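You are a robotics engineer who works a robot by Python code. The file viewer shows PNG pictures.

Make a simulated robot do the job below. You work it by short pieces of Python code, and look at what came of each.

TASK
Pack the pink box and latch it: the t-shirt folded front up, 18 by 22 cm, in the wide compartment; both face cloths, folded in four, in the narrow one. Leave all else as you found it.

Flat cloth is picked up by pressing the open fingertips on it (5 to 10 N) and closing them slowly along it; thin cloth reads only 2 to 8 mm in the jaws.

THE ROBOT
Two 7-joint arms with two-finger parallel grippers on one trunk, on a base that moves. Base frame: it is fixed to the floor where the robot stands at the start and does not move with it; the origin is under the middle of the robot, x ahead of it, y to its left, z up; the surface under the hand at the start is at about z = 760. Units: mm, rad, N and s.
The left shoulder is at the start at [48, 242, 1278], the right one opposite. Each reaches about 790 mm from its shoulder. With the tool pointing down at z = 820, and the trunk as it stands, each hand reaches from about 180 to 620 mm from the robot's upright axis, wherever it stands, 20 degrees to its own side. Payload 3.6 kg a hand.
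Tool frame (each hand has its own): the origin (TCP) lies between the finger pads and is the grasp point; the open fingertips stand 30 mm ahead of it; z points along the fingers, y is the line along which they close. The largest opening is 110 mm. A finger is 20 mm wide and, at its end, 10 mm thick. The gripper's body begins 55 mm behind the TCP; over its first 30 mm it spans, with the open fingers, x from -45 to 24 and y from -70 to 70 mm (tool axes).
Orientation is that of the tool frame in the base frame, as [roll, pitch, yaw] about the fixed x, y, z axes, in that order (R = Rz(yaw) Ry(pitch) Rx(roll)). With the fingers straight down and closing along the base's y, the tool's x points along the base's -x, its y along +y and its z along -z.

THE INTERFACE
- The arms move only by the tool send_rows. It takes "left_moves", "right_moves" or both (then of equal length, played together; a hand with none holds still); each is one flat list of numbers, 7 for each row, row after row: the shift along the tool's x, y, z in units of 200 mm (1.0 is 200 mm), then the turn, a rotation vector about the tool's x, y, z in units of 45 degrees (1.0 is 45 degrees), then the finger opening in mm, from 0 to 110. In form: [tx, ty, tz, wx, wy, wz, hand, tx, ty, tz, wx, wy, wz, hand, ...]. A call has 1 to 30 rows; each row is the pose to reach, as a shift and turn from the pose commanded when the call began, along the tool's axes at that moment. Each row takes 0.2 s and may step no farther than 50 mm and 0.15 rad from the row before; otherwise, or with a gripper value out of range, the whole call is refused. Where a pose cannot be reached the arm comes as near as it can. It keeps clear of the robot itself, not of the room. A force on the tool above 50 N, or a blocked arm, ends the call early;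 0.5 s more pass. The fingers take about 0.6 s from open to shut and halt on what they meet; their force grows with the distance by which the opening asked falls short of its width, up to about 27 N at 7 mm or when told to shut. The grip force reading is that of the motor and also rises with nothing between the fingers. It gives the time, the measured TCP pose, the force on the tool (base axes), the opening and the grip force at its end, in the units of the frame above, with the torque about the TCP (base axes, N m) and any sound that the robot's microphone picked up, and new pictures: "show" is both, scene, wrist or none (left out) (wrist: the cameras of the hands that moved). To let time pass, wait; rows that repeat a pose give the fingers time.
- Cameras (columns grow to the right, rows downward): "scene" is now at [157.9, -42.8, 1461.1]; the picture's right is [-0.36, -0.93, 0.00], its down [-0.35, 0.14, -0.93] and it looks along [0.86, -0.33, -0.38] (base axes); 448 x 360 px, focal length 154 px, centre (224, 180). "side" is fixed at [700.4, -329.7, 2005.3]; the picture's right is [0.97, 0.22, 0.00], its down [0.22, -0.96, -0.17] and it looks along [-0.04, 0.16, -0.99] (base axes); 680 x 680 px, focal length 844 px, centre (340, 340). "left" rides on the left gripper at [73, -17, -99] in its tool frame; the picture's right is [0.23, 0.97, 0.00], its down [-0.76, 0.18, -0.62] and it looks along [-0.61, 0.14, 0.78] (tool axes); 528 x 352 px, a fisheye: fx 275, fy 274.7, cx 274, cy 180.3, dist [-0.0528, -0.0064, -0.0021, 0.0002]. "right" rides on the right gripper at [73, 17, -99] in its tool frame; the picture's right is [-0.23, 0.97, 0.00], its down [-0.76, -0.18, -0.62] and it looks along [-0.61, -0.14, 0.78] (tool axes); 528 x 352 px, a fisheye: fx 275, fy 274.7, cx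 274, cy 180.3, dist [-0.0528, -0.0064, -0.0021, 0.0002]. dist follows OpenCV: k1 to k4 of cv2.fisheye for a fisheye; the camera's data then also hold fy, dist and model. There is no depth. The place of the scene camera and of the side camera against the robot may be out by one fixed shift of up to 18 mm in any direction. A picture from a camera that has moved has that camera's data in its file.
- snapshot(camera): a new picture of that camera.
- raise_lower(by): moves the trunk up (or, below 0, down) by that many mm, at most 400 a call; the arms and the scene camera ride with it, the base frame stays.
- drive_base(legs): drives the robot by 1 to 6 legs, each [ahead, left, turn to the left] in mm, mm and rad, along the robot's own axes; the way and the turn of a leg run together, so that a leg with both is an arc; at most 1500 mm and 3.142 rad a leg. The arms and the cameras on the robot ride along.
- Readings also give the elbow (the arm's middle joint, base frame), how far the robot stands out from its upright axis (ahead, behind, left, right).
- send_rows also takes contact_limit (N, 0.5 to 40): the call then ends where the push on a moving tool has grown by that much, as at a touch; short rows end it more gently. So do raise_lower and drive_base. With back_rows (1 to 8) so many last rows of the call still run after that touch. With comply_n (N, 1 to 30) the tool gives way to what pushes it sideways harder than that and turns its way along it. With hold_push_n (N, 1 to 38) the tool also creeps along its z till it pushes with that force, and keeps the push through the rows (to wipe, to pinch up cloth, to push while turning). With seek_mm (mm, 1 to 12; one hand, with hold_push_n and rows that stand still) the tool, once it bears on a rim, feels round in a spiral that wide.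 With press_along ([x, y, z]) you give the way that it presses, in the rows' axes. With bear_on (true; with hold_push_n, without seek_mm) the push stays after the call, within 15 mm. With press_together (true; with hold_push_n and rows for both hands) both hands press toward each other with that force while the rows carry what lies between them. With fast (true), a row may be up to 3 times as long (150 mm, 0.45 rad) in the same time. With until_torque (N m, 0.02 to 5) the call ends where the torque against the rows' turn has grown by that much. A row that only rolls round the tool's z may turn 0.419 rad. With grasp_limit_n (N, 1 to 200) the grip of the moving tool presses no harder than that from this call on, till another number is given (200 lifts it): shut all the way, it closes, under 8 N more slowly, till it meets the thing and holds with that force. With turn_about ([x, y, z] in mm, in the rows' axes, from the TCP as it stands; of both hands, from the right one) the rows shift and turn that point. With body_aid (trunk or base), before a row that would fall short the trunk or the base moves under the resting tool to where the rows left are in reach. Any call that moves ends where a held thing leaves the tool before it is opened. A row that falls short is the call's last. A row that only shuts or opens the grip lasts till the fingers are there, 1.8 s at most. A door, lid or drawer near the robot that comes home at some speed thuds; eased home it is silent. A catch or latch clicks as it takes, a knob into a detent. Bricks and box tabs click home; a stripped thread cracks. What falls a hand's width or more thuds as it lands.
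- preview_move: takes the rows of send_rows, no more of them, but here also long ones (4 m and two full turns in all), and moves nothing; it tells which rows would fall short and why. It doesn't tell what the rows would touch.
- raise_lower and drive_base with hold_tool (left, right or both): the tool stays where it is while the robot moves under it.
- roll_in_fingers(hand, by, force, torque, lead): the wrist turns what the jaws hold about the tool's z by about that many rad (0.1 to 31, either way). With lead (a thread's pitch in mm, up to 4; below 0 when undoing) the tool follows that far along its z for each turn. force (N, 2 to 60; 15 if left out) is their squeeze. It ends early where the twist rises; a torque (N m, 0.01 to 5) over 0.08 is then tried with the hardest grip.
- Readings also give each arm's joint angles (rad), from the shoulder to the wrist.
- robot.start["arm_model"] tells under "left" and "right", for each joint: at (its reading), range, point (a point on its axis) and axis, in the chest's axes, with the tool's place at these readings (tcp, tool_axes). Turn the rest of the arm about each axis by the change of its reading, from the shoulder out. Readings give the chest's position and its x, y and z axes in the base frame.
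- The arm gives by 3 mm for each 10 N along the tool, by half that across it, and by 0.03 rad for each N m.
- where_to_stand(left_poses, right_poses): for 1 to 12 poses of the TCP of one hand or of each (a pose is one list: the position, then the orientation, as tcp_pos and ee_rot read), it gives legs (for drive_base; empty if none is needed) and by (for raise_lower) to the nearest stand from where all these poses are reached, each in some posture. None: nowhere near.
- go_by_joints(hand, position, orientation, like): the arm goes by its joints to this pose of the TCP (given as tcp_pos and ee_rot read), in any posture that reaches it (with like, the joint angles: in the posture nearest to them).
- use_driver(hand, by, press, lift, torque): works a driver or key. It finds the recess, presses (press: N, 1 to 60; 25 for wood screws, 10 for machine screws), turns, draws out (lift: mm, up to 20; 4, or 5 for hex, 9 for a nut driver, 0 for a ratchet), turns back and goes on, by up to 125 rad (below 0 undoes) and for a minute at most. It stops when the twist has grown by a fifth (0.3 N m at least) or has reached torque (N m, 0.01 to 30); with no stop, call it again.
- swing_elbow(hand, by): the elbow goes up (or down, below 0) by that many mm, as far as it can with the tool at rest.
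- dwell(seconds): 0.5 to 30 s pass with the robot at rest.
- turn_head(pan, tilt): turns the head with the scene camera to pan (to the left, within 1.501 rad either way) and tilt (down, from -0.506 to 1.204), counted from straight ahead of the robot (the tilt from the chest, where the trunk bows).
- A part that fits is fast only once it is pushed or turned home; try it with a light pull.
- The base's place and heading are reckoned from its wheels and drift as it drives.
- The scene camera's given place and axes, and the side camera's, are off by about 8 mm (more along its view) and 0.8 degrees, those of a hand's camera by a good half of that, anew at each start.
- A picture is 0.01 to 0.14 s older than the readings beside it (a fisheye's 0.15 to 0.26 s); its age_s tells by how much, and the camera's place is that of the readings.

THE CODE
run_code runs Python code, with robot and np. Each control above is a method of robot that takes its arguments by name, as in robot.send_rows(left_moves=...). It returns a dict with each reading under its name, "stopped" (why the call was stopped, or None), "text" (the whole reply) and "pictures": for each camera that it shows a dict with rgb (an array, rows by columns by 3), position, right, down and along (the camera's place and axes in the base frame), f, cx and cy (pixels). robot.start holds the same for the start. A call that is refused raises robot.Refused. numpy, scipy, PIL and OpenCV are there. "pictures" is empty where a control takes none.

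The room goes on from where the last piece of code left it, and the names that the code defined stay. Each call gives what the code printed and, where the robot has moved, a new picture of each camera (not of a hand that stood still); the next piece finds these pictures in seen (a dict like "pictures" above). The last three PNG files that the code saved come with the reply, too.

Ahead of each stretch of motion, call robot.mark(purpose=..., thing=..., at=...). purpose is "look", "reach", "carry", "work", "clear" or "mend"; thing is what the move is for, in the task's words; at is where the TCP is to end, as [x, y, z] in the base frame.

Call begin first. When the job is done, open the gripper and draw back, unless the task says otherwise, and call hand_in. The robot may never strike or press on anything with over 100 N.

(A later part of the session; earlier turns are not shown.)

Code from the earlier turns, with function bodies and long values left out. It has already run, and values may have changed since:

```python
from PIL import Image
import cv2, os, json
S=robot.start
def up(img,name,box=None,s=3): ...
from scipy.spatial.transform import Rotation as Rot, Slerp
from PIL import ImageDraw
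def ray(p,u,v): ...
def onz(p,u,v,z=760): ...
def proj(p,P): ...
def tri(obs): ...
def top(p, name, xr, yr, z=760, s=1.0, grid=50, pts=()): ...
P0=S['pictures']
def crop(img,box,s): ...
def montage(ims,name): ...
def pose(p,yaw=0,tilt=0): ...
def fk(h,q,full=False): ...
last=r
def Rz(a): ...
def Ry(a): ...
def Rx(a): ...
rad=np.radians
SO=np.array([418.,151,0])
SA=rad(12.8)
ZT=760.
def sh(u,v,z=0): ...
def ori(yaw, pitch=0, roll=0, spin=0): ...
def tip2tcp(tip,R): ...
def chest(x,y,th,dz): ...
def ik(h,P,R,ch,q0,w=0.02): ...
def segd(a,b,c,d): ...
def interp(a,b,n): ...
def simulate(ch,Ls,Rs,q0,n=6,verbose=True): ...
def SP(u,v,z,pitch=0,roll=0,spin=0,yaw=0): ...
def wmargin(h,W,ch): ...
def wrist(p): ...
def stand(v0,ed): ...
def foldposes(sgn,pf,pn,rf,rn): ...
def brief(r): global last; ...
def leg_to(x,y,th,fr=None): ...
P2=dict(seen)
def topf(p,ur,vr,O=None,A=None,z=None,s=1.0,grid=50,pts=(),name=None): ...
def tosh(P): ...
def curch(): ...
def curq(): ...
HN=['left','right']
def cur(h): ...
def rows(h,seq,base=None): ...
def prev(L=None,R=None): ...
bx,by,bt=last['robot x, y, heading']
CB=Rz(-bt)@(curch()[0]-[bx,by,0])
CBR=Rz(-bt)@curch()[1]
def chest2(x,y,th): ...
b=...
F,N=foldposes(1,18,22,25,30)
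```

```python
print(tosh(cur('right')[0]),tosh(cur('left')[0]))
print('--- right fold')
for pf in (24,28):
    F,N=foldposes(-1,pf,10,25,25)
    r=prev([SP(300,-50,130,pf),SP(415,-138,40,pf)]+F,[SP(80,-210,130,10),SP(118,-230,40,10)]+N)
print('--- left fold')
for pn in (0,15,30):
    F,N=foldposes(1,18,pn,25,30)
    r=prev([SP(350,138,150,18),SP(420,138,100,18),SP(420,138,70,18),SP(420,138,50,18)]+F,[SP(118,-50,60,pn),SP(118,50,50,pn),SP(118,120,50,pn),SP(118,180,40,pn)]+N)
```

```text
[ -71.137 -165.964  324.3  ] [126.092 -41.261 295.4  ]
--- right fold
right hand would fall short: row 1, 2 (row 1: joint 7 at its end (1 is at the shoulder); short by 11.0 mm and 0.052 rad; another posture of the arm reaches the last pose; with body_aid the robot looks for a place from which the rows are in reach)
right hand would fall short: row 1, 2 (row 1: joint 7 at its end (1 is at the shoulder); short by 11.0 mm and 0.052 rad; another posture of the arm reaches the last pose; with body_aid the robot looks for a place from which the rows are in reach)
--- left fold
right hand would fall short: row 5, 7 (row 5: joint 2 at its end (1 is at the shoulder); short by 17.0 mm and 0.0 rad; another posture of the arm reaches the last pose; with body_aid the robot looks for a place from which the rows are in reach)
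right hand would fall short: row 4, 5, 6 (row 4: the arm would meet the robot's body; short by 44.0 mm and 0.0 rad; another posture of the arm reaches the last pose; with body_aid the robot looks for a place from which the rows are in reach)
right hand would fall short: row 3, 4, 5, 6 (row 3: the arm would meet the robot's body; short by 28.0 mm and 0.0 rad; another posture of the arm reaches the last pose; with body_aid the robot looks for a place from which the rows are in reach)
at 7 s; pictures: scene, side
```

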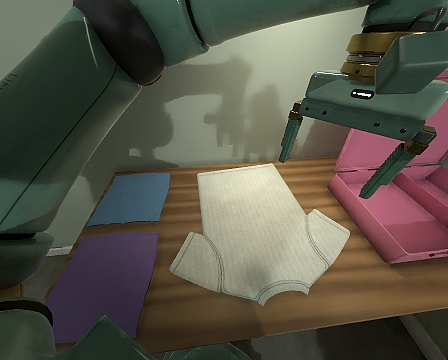

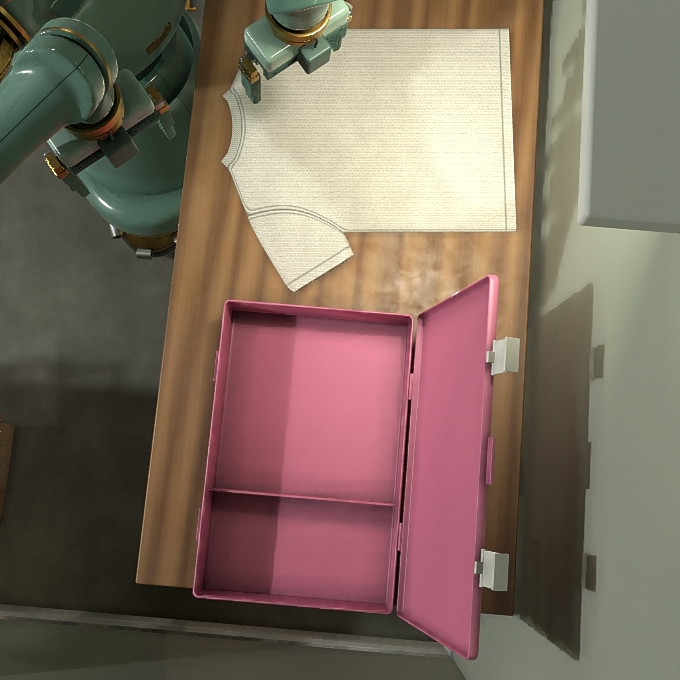

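```python
from scipy.interpolate import PchipInterpolator
G={'left':110.,'right':110.}
def plan(L=None,R=None,v=40,w=0.11,nmin=2,ease=True):
    W={h:x for h,x in (('left',L),('right',R)) if x}; K=len(next(iter(W.values())))
    full={}
    for h,x in W.items():
        assert len(x)==K; g=G[h]; s=[(*cur(h),g)]
        for a in x:
            if len(a)>2: g=a[2]
            s.append((a[0],a[1],g))
        full[h]=s
    T=[0]
    for k in range(K):
        T.append(T[-1]+max(max(np.linalg.norm(s[k+1][0]-s[k][0])/v,Rot.from_matrix(s[k][1].T@s[k+1][1]).magnitude()/w,0.3) for s in full.values()))
    T=np.array(T); n=max(nmin,int(np.ceil(T[-1]*(1.12 if ease else 1))))
    while True:
        x=np.linspace(0,1,n+1); tt=(x-0.25*np.sin(2*np.pi*x)/(2*np.pi) if ease else x)*T[-1]; out={}; ok=True
        for h,s in full.items():
            R0=s[0][1]; Y=np.array([np.r_[a[0],Rot.from_matrix(R0.T@a[1]).as_rotvec(),a[2]] for a in s]); Z=PchipInterpolator(T,Y)(tt)
            seq=[(z[:3],R0@Rot.from_rotvec(z[3:6]).as_matrix(),float(np.clip(z[6],0,110))) for z in Z]
            for a,b in zip(seq,seq[1:]):
                if np.linalg.norm(a[0]-b[0])>49 or Rot.from_matrix(a[1].T@b[1]).magnitude()>0.146: ok=False
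            out[h]=seq[1:]
        if ok: return out
        n+=1
def send(seqs,quiet=False,**kw):
    global last
    n=len(next(iter(seqs.values()))); k=int(np.ceil(n/30)); m=int(np.ceil(n/k))
    for i in range(0,n,m):
        r=robot.send_rows(**{h+'_moves':rows(h,s[i:i+m]) for h,s in seqs.items()},**kw); last=r
        for h,s in seqs.items(): G[h]=s[i:i+m][-1][2]
        if r['stopped']: break
    if not quiet or r['stopped']: brief(r)
    for h,s in seqs.items(): print('  ',h,'tip',tosh(tip(h)).round(1),'err',(cur(h)[0]-s[-1][0]).round(1),'F',r[h+'_force'],'open',r[h+'_opening'])
    return r
def tip(h): p,R=cur(h); return p+30*R[:,2]
def check(seqs):
    n=len(next(iter(seqs.values()))); idx=sorted(set(np.linspace(0,n-1,min(n,30)).round().astype(int)))
    r=robot.preview_move(**{h+'_moves':rows(h,[s[i] for i in idx]) for h,s in seqs.items()}); print(n,'rows:',r['text']); return 'short' not in r['text']
def go(L=None,R=None,v=40,w=0.11,nmin=2,quiet=False,force=False,**kw):
    s=plan(L,R,v,w,nmin)
    if not check(s) and not force: raise RuntimeError('would fall short')
    return send(s,quiet,**kw)
def g_(p,g): return (p[0],p[1],g)
robot.mark(purpose="reach",thing="t-shirt",at=list(map(float,sh(120,-226,30))))
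r=go([g_(SP(330,-100,130,22),50),g_(SP(420,-139,35,27),36)],[g_(SP(70,-205,140,4,yaw=-20),50),g_(SP(120,-226,35,4,yaw=-12),36)])
P3={k:robot.snapshot(camera=k)['pictures'][k] for k in ['left','right']}
montage([crop(P3[k]['rgb'],(100,0,430,260),2.5) for k in HN],'a.png')
montage([topf(P3['left'],(330,520),(-250,-50),s=4,grid=10),topf(P3['right'],(30,220),(-320,-120),s=4,grid=10)],'b.png')
```

```text
15 rows: every row is in reach
t 11.7 stopped None
 l pos [846.6, 106.4, 823.3] rot [3.141, 0.469, -2.921] F [-0.9, -0.1, 0.0] open 34.6 gf 0.0 q [ 1.8  -0.14 -1.79  0.51  1.72 -1.55  1.83] elb [ 594.  323. 1033.]
 r pos [582.0, -42.9, 826.9] rot [3.14, 0.07, -3.127] F [-1.4, 0.9, -0.2] open 35.3 gf 0.1 q [ 1.88  0.65 -1.72  1.72 -2.11  1.65 -3.  ] elb [ 323. -190. 1057.]
 base [134.1, 341.5, -0.421] chest [231.0, 298.7, 1059.7] out [776.0, 319.0, 302.0, 477.0]
 left joints allow a turn about the tool's z of: [4.712, -1.047]
 right joints allow a turn about the tool's z of: [6.283, 0.0]
   left tip [ 421.6 -138.5   36.5] err [1.5 0.9 1.6] F [-0.9, -0.1, 0.0] open 34.6
   right tip [ 119.  -225.8   37. ] err [-1.  -0.1  2. ] F [-1.4, 0.9, -0.2] open 35.3
at 12 s; pictures: scene, right, left, side, a.png, b.png
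```

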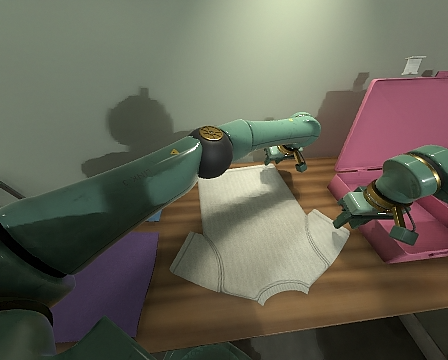

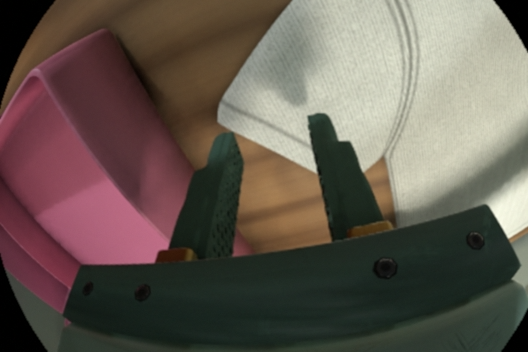

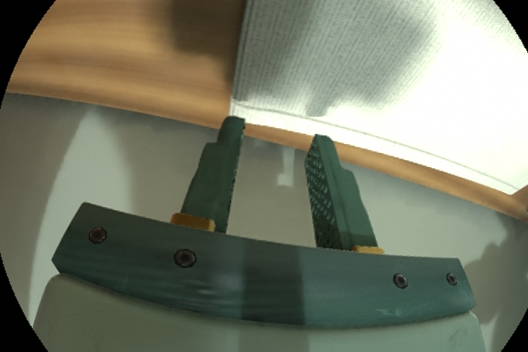

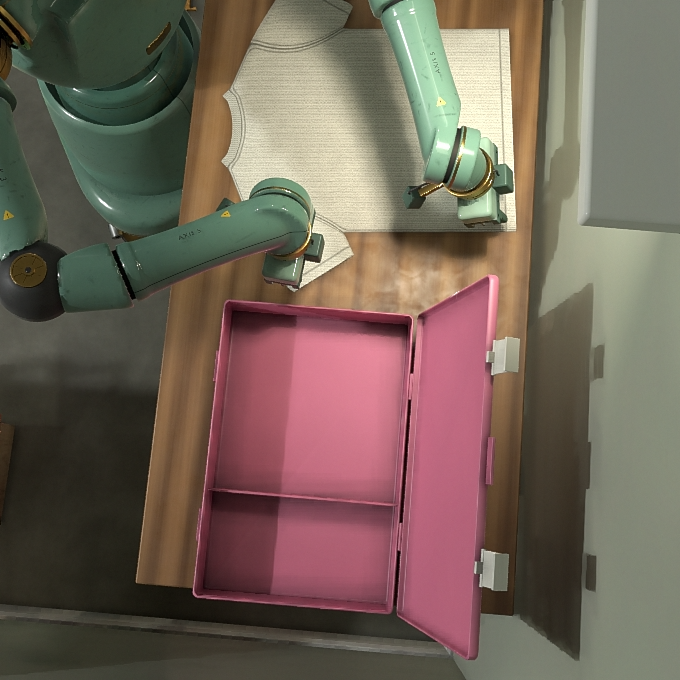

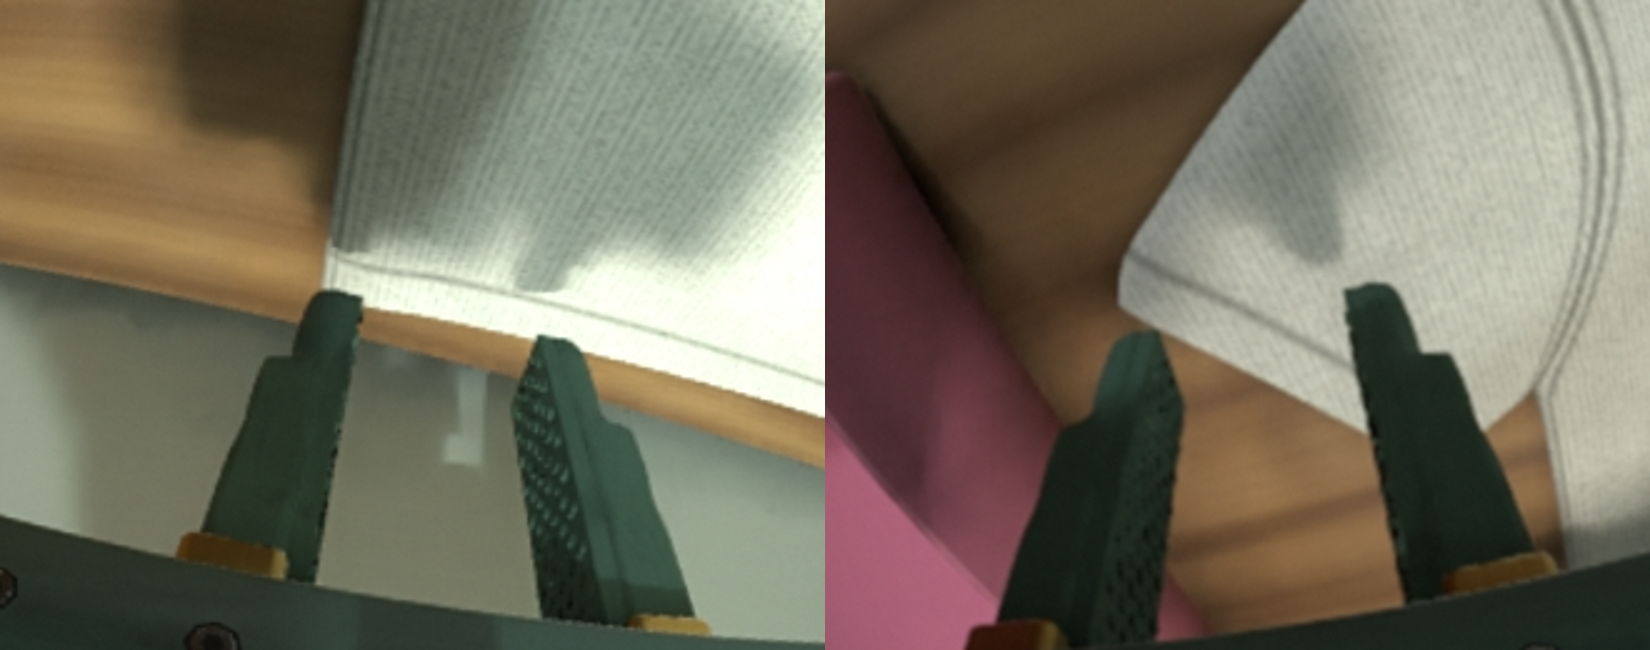

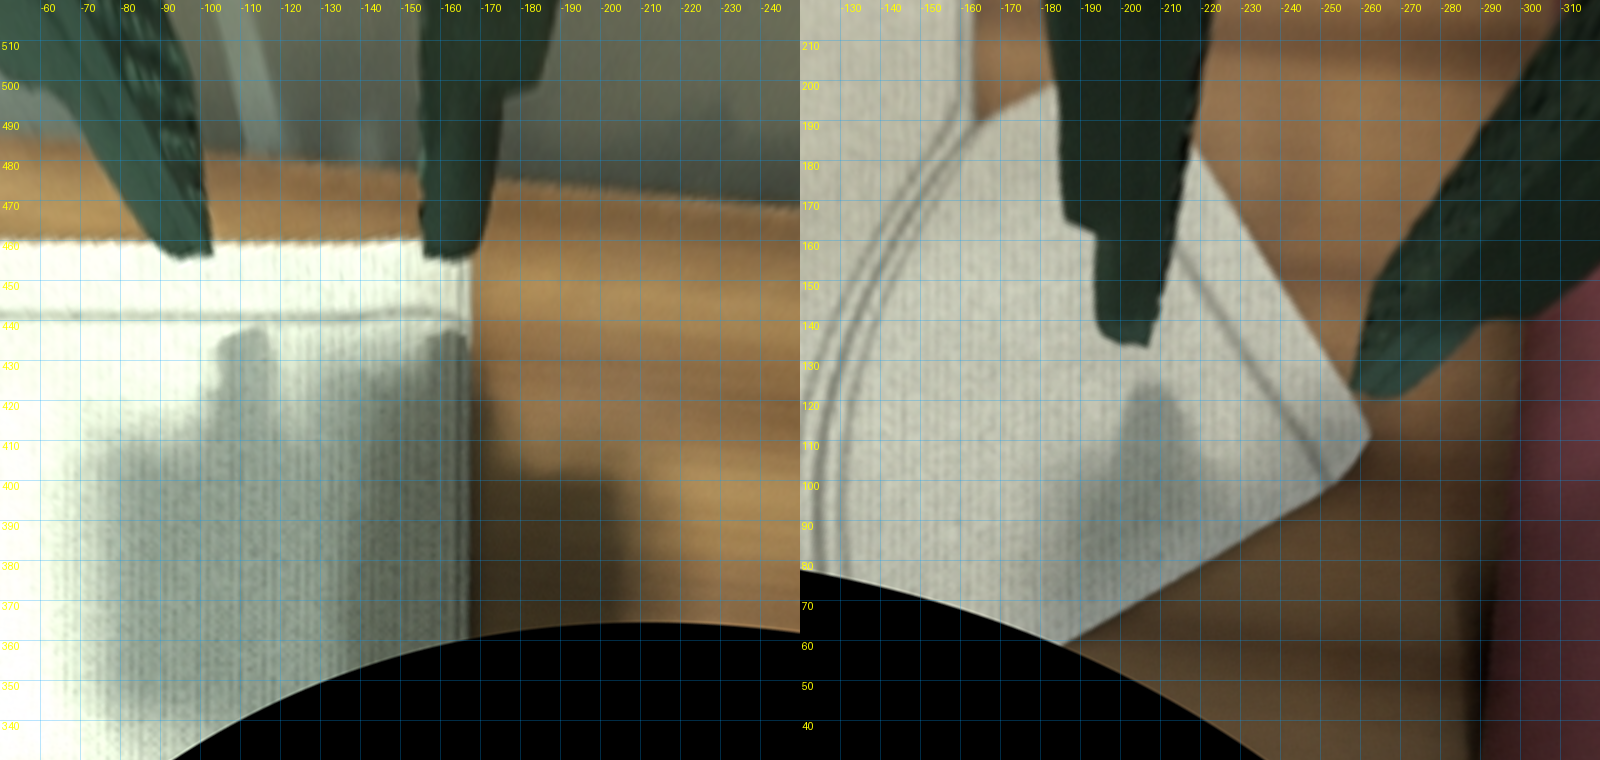

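```python
r=go([SP(428,-138,12,27)],[SP(118,-228,8,4,yaw=-13)],quiet=True)
def still(hs,n,g=None): return {h:[(*cur(h),G[h] if g is None else g)]*n for h in hs}
r=send(still(HN,5),hold_push_n=7)
```

```text
2 rows: every row is in reach
   left tip [ 425.7 -137.3   12.7] err [-2.5  0.1  0.7] F [-0.8, -0.9, 0.4] open 34.6
   right tip [ 119.4 -227.7    9.3] err [1.3 0.5 1.3] F [-0.3, 0.1, 0.1] open 35.3
t 13.8 stopped None
 l pos [852.5, 110.1, 792.8] rot [-3.138, 0.476, -2.915] F [-1.3, -1.6, 4.4] open 35.0 gf 0.2 q [ 1.71 -0.27 -1.78  0.2   1.67 -1.43  1.64] elb [ 566.  291. 1005.]
 r pos [582.3, -45.3, 792.4] rot [3.137, 0.07, -3.14] F [-0.3, -0.3, 7.7] open 34.5 gf 0.1 q [ 1.81  0.65 -1.74  1.69 -2.14  1.58 -2.97] elb [ 326. -190. 1037.]
 base [134.1, 341.5, -0.421] chest [228.2, 298.1, 1060.4] out [782.0, 319.0, 307.0, 476.0]
 left_mean force: [0.13, -0.17, 1.85]
 left hand out of reach, approached as far as the arm can: row 4 (row 4: the arm is stretched; short by 0.0 mm and 0.0 rad)
 right_mean force: [0.1, -0.25, 3.21]
 left joints allow a turn about the tool's z of: [0.0, -0.524]
 right joints allow a turn about the tool's z of: [6.283, -0.175]
   left tip [ 428.4 -136.2    6.1] err [ 2.3  1.8 -6.6] F [-1.3, -1.6, 4.4] open 35.0
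   right tip [ 118.8 -228.1    2.5] err [-0.5 -0.6 -6.8] F [-0.3, -0.3, 7.7] open 34.5
at 14 s; pictures: scene, right, left, side
```

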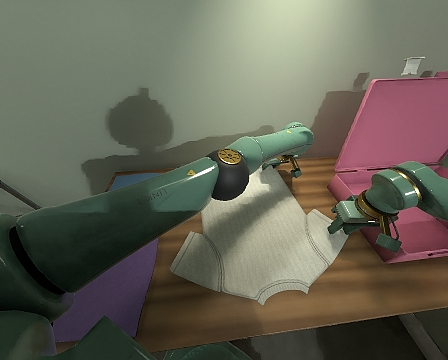

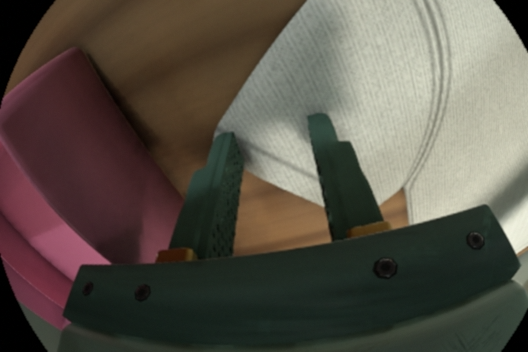

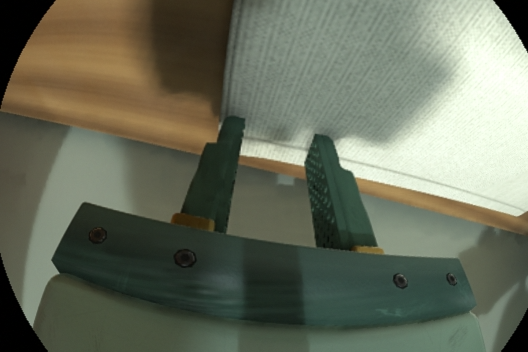

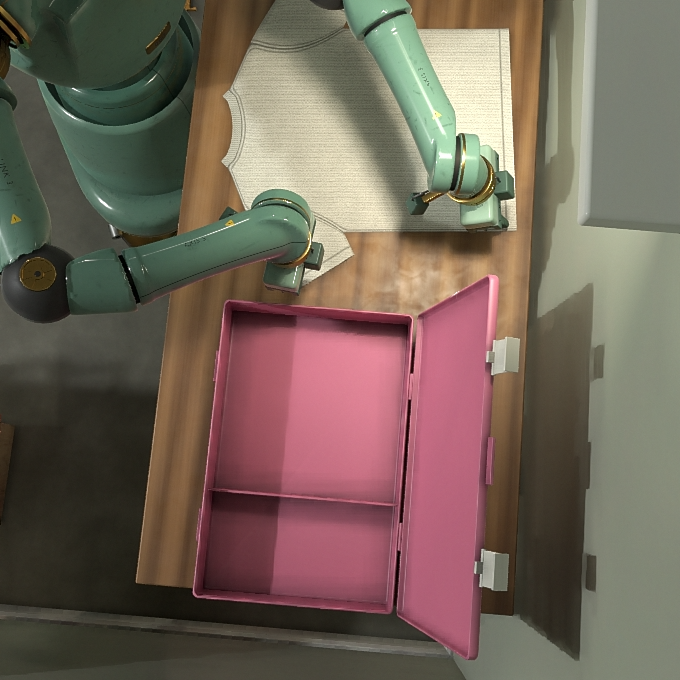

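```python
def pinch(sides,push=7,pre=1,step=4,post=2,frac=1.0):
    # sides: hand -> +1/-1/0 : which finger (tool y sign) stays still
    w=max(G[h] for h in sides); n=int(np.ceil(w/step)); seqs={}
    for h,sg in sides.items():
        p,R=cur(h); w0=G[h]; gs=[w0]*pre+list(np.linspace(w0,0,n+1)[1:])+[0]*post
        lag=[w0]+gs[:-1]
        seqs[h]=[(p+R[:,1]*sg*frac*(w0-max((g+l)/2,5))/2,R,g) for g,l in zip(gs,lag)]
    return send(seqs,hold_push_n=push)
def wristpics(hs=HN,name='a.png',box=(110,0,440,240),s=2.4):
    global PW
    PW={k:robot.snapshot(camera=k)['pictures'][k] for k in hs}
    montage([crop(PW[k]['rgb'],box,s) for k in hs],name)
robot.mark(purpose="work",thing="t-shirt",at=list(map(float,sh(122,-213,32))))
r=pinch({'left':1,'right':1},pre=2)
wristpics()
```

```text
t 21.5 stopped None
 l pos [849.9, 125.0, 793.4] rot [-3.137, 0.483, -2.915] F [-2.7, -1.4, 8.5] open 3.7 gf 16.8 q [ 1.77 -0.06 -1.84  0.6   1.68 -1.48  1.87] elb [ 607.  342. 1022.]
 r pos [583.0, -29.9, 793.3] rot [-3.139, 0.075, 3.14] F [0.1, 0.2, 6.2] open 2.3 gf 12.5 q [ 1.81  0.62 -1.74  1.71 -2.15  1.58 -2.92] elb [ 331. -184. 1037.]
 base [134.1, 341.5, -0.421] chest [228.0, 298.2, 1060.6] out [769.0, 319.0, 298.0, 469.0]
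 left_mean force: [-0.89, -1.07, 7.09]
 right_mean force: [-0.01, -0.44, 6.59]
 left joints allow a turn about the tool's z of: [4.887, -1.047]
 right joints allow a turn about the tool's z of: [6.283, -0.175]
   left tip [ 429.3 -121.1    6.8] err [ 0.9 -0.2  0.6] F [-2.7, -1.4, 8.5] open 3.7
   right tip [ 123.  -213.5    3.4] err [ 0.7 -0.1  0.8] F [0.1, 0.2, 6.2] open 2.3
at 22 s; pictures: scene, right, left, side, a.png
```

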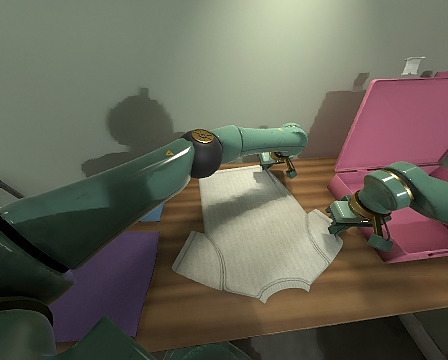

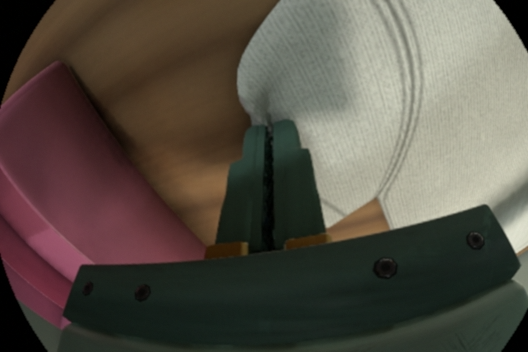

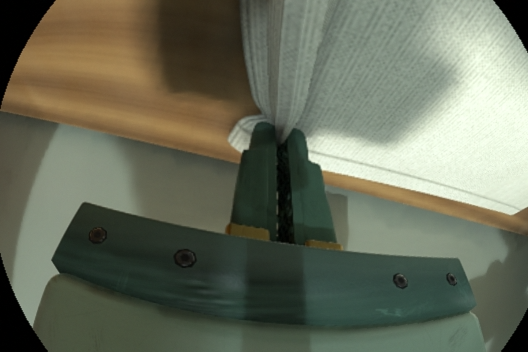

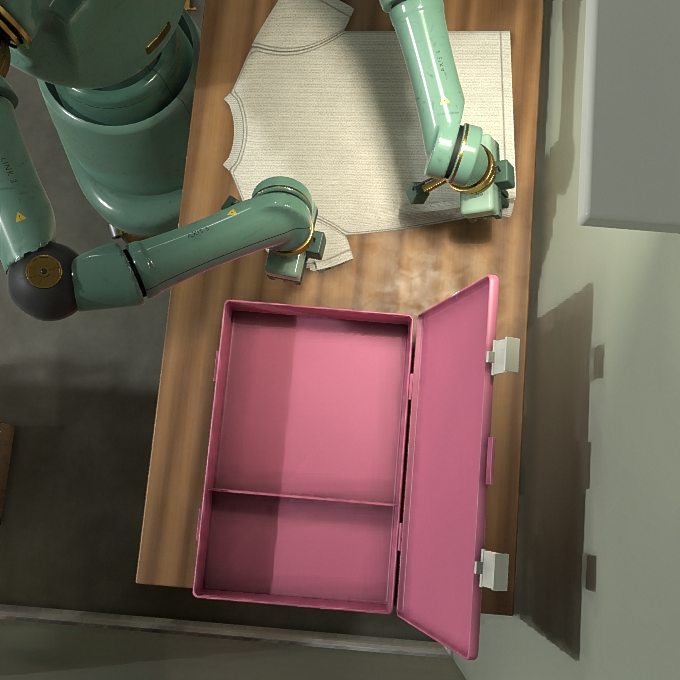

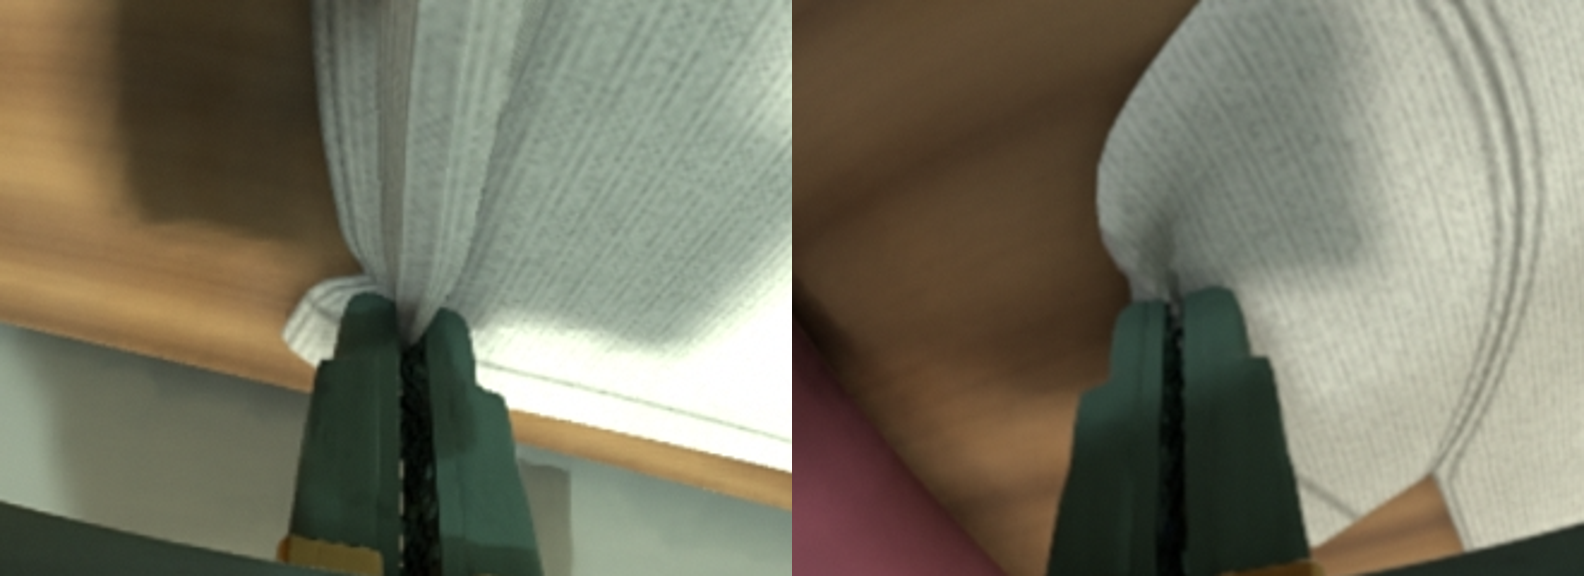

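```python
robot.mark(purpose="work",thing="t-shirt",at=list(map(float,SP(123,21,14,8,-35)[0])))
Lw=[SP(429,-113,20,26,-5),SP(429,-96,26,24,-17),SP(429,-81,23,21,-29),SP(429,-72,15,18,-38)]
Rw=[SP(123,-175,62,4,-5,yaw=-11),SP(123,-96,98,5,-16,yaw=-3),SP(123,-22,64,7,-27,yaw=5),SP(123,21,14,8,-35,yaw=8)]
r=go(Lw,Rw,v=24,w=0.08)
wristpics()
SOFF=np.array([-17,18])
def sidetop(name='b.png',ur=(-80,520),vr=(-300,300),s=1.6,z=None,grid=50):
    p=robot.snapshot(camera='side')['pictures']['side']; q=robot.snapshot(camera='scene')['pictures']['scene']
    O=SO+Rz(SA)@np.array([SOFF[0],SOFF[1],0])
    montage([topf(p,ur,vr,O=O,s=s,z=z,grid=grid),topf(q,ur,vr,s=s,z=z,grid=grid)],name); return p,q
_=sidetop(s=1.3)
```

```text
15 rows: every row is in reach
t 25.0 stopped None
 l pos [839.8, 191.8, 795.5] rot [-2.455, 0.237, -2.719] F [-0.6, -1.2, 2.5] open 3.2 gf 27.6 q [ 1.72  0.63 -1.72  1.48  1.25 -0.81  2.09] elb [ 657.  549. 1011.]
 r pos [522.6, 213.4, 795.5] rot [-2.531, 0.11, -2.702] F [1.0, -0.1, -0.6] open 2.2 gf 12.3 q [ 2.02 -0.27 -2.    1.87 -2.48  1.99 -2.46] elb [ 459.   53. 1092.]
 base [134.1, 341.5, -0.421] chest [230.5, 298.9, 1058.5] out [732.0, 319.0, 472.0, 308.0]
 left joints allow a turn about the tool's z of: [5.585, -1.047]
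 right joints allow a turn about the tool's z of: [5.76, -0.698]
   left tip [429.5 -71.2  12.9] err [ 0.4  0.9 -2. ] F [-0.6, -1.2, 2.5] open 3.2
   right tip [122.2  21.5  11.1] err [-0.7  0.2 -2.8] F [1.0, -0.1, -0.6] open 2.2
at 27 s; pictures: scene, right, left, side, a.png, b.png
```

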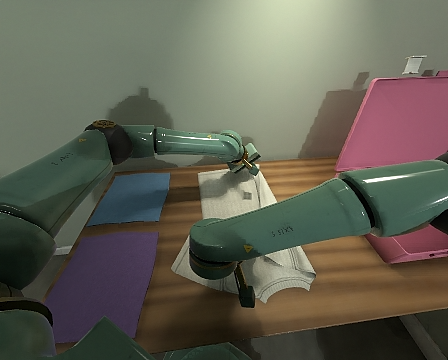

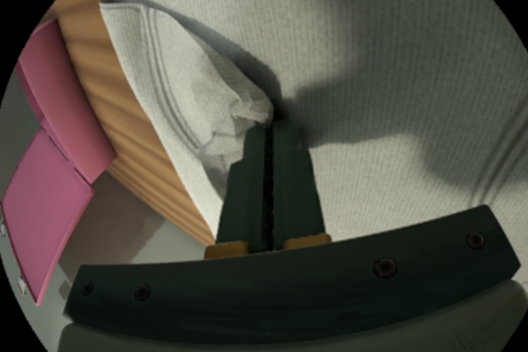

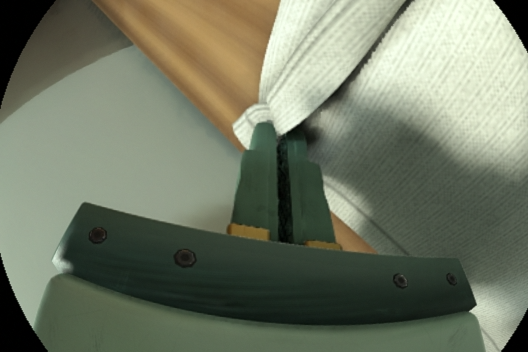

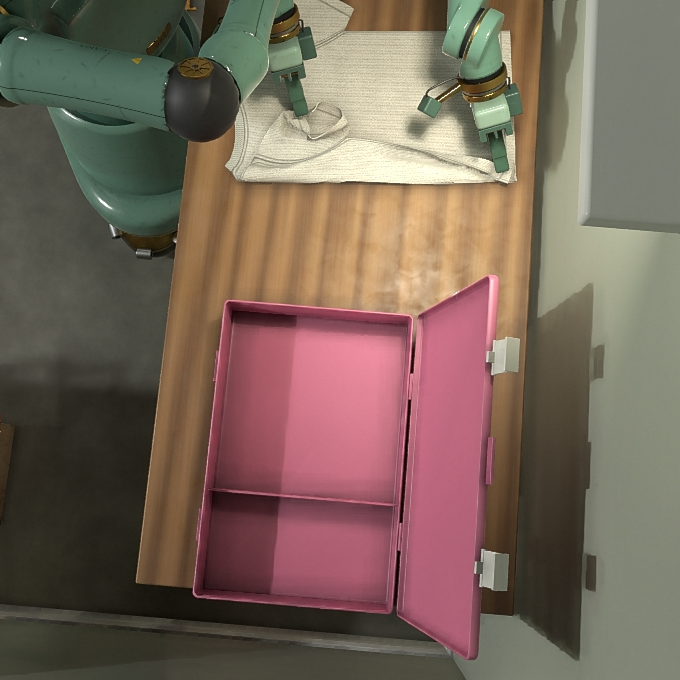

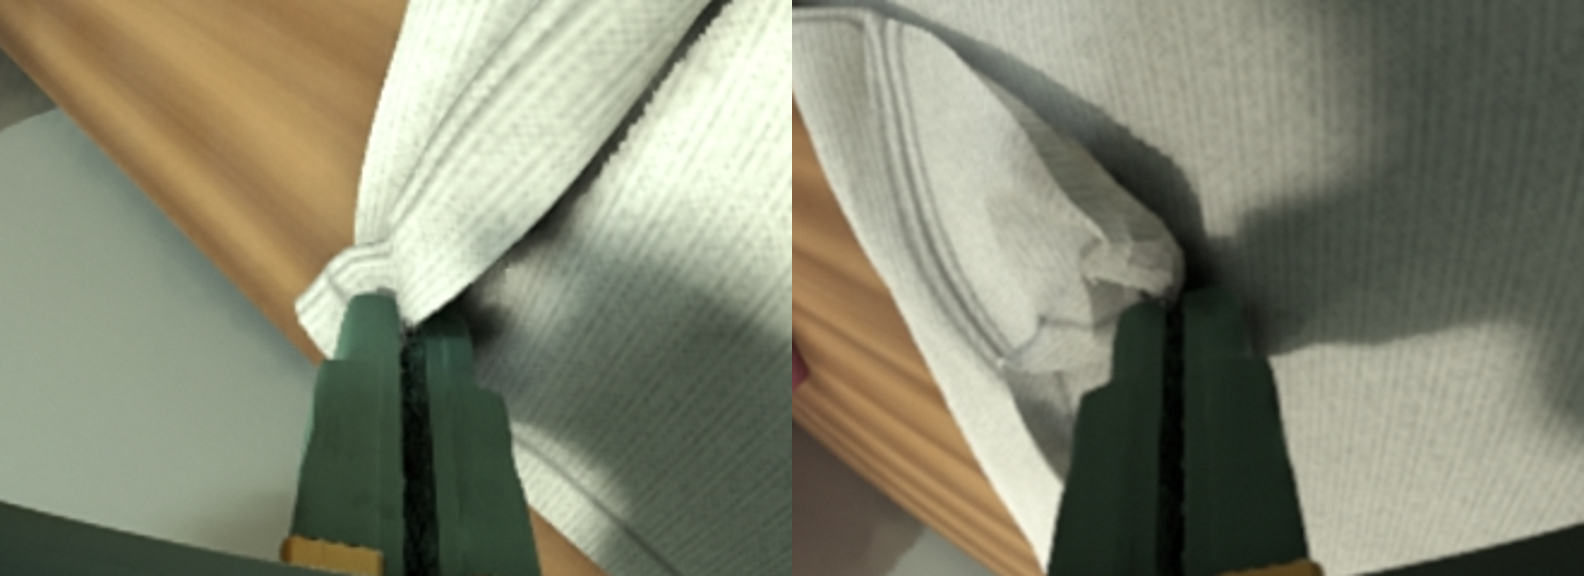

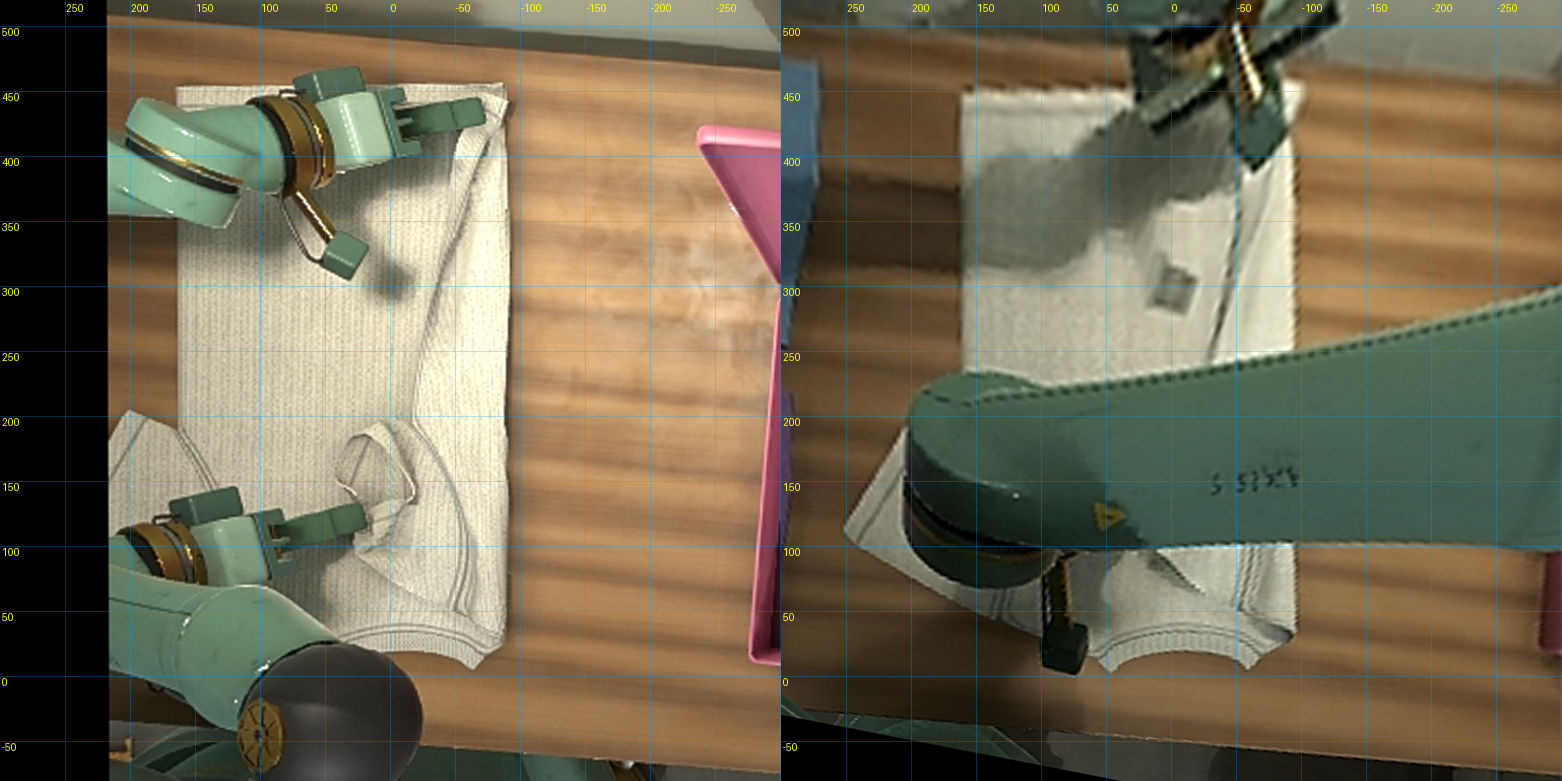

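```python
robot.mark(purpose="clear",thing="t-shirt",at=list(map(float,SP(123,70,40,5,-15)[0])))
s={'left':[g_(SP(429,-70,18,18,-38),18)]*2,'right':[g_(SP(123,23,15,8,-35,yaw=8),18)]*2}
G0=dict(G); G.update(left=18,right=18)
s2=plan([SP(429,-58,18,18,-36),SP(429,-15,16,17,-25),SP(425,20,50,16,-15)],[SP(123,33,15,7,-32,yaw=7),SP(123,75,13,4,-17,yaw=5),SP(123,110,50,0,-5,yaw=5)],v=16)
G.update(G0)
if check(s2):
    r=send({h:s[h]+s2[h] for h in HN})
    wristpics(); _=sidetop(s=1.3)
```

```text
8 rows: every row is in reach
t 29.1 stopped None
 l pos [817.2, 270.6, 834.8] rot [-2.871, 0.269, -2.841] F [-1.1, 0.5, 0.6] open 18.2 gf 0.0 q [ 1.96  0.7  -1.84  1.6   1.7  -1.31  2.04] elb [ 654.  569. 1069.]
 r pos [514.2, 286.5, 838.3] rot [-3.051, 0.004, -2.824] F [-0.4, -0.4, 0.4] open 18.0 gf 0.0 q [ 1.87 -0.17 -1.66  1.76 -2.22  1.9  -2.56] elb [ 460.   20. 1056.]
 base [134.1, 341.5, -0.421] chest [231.0, 299.0, 1058.3] out [681.0, 319.0, 494.0, 303.0]
 left joints allow a turn about the tool's z of: [5.061, -1.047]
 right joints allow a turn about the tool's z of: [5.934, -0.524]
   left tip [424.1  20.8  46.9] err [-1.1  0.5 -3.1] F [-1.1, 0.5, 0.6] open 18.2
   right tip [124.2 108.1  48.4] err [ 1.4 -1.5 -1.6] F [-0.4, -0.4, 0.4] open 18.0
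at 29 s; pictures: scene, right, left, side, a.png, b.png
```

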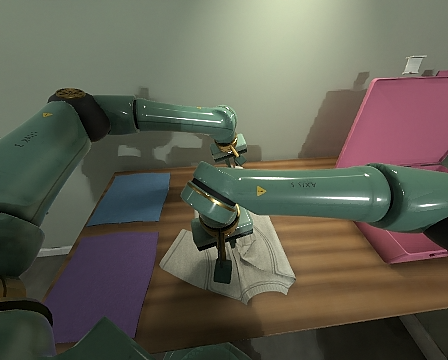

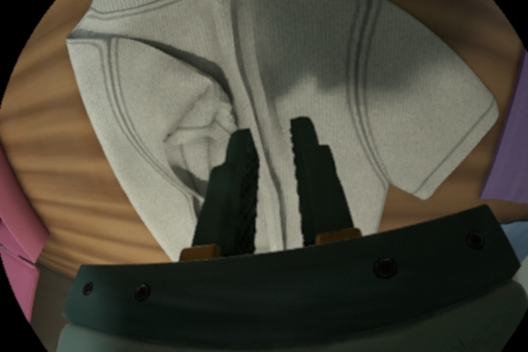

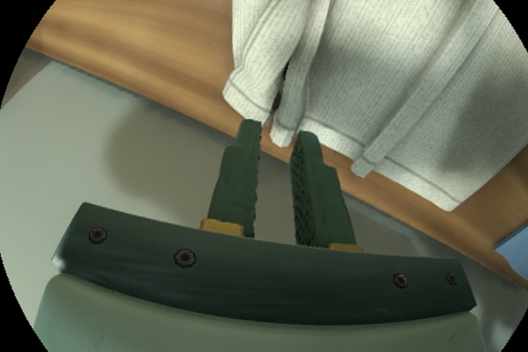

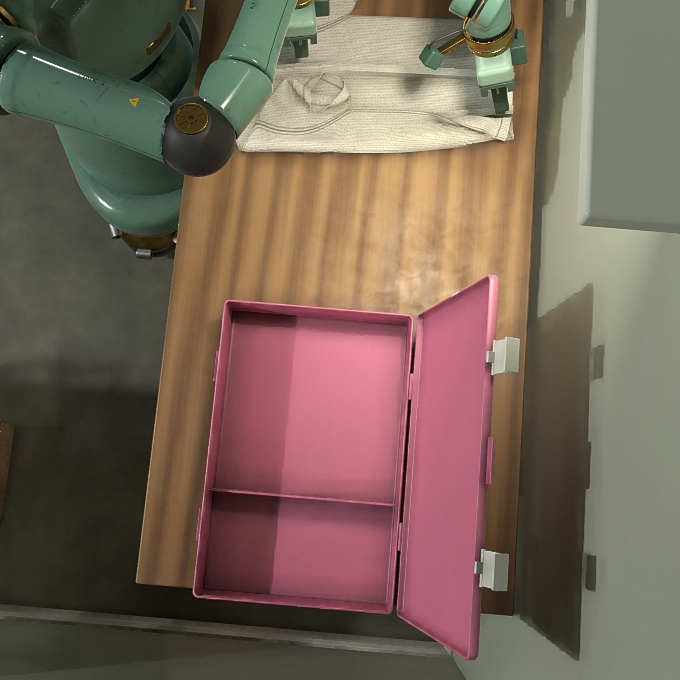

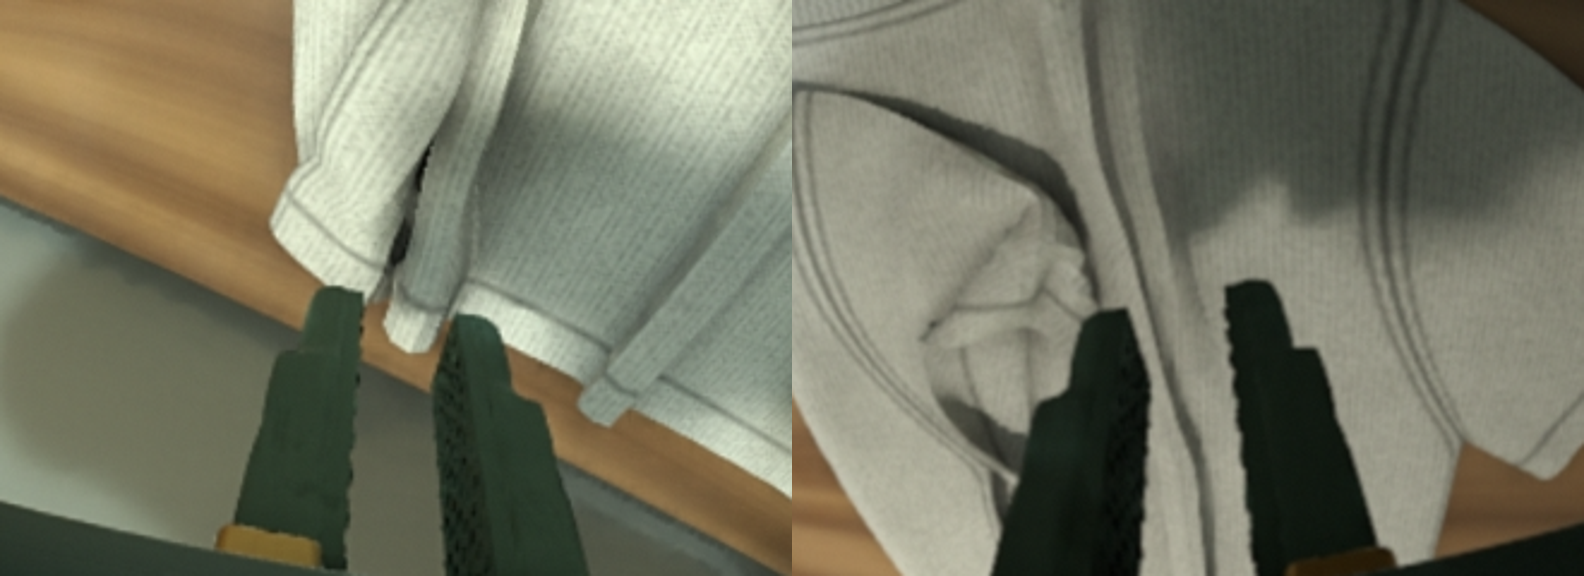

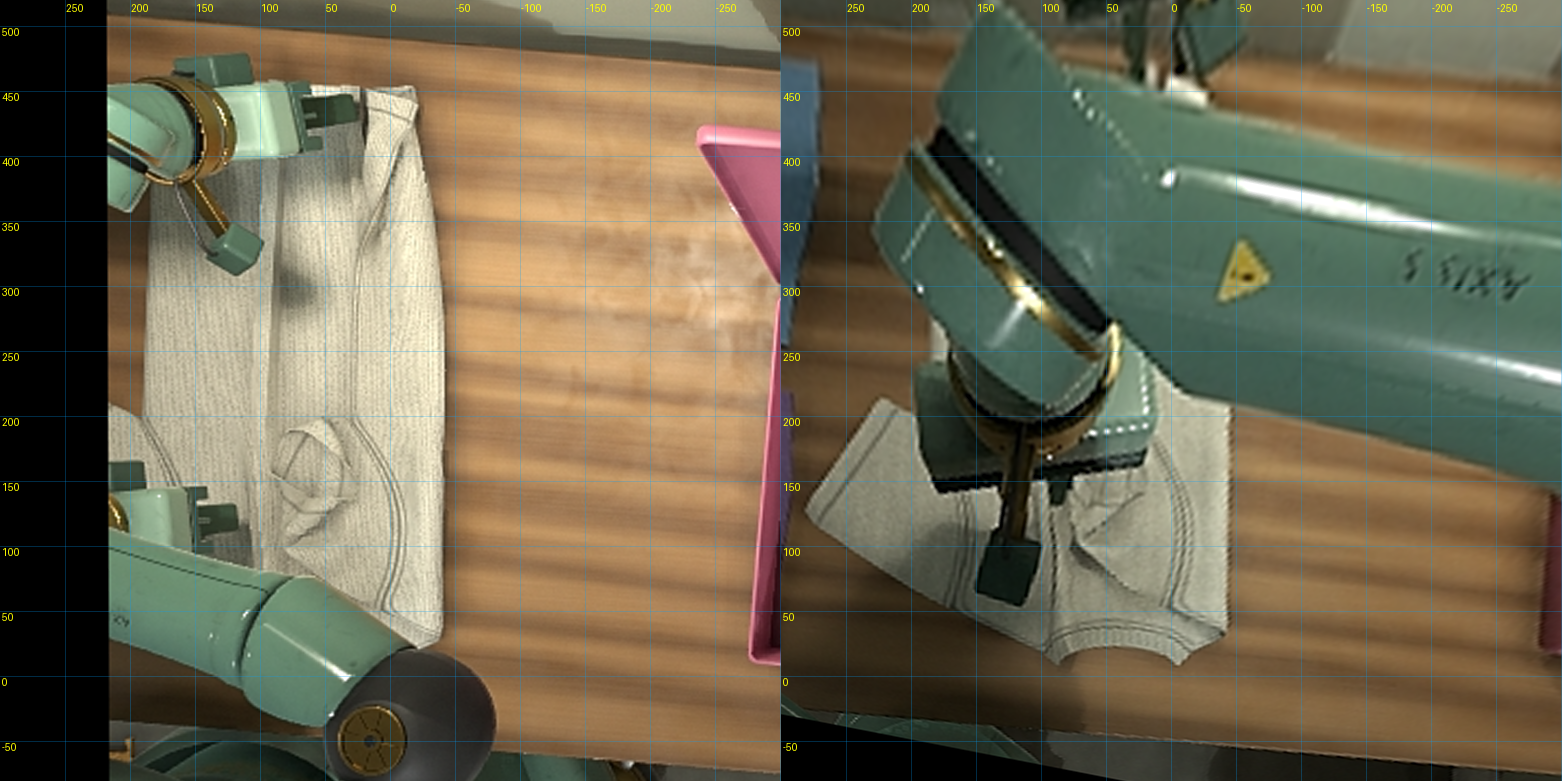

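```python
def avg(cam,n=3):
    ps=[robot.snapshot(camera=cam)['pictures'][cam] for _ in range(n)]; p=dict(ps[0]); p['rgb']=np.mean([q['rgb'] for q in ps],0).astype(np.uint8); return p
def gam(p,g=0.7):
    q=dict(p); q['rgb']=(255*(p['rgb']/255.)**g).astype(np.uint8); return q
ps=seen['side']; pr=seen['right']; pl=seen['left']
crop(ps['rgb'],(220,0,540,180),5).save('a.png')
crop(gam(pr)['rgb'],(40,0,520,270),3.2).save('b.png')
montage([topf(gam(pr),(0,300),(-80,320),s=2,grid=20),topf(pl,(250,550),(-80,320),s=2,grid=20)],'c.png')
```

```text
at 29 s; pictures: a.png, b.png, c.png
```

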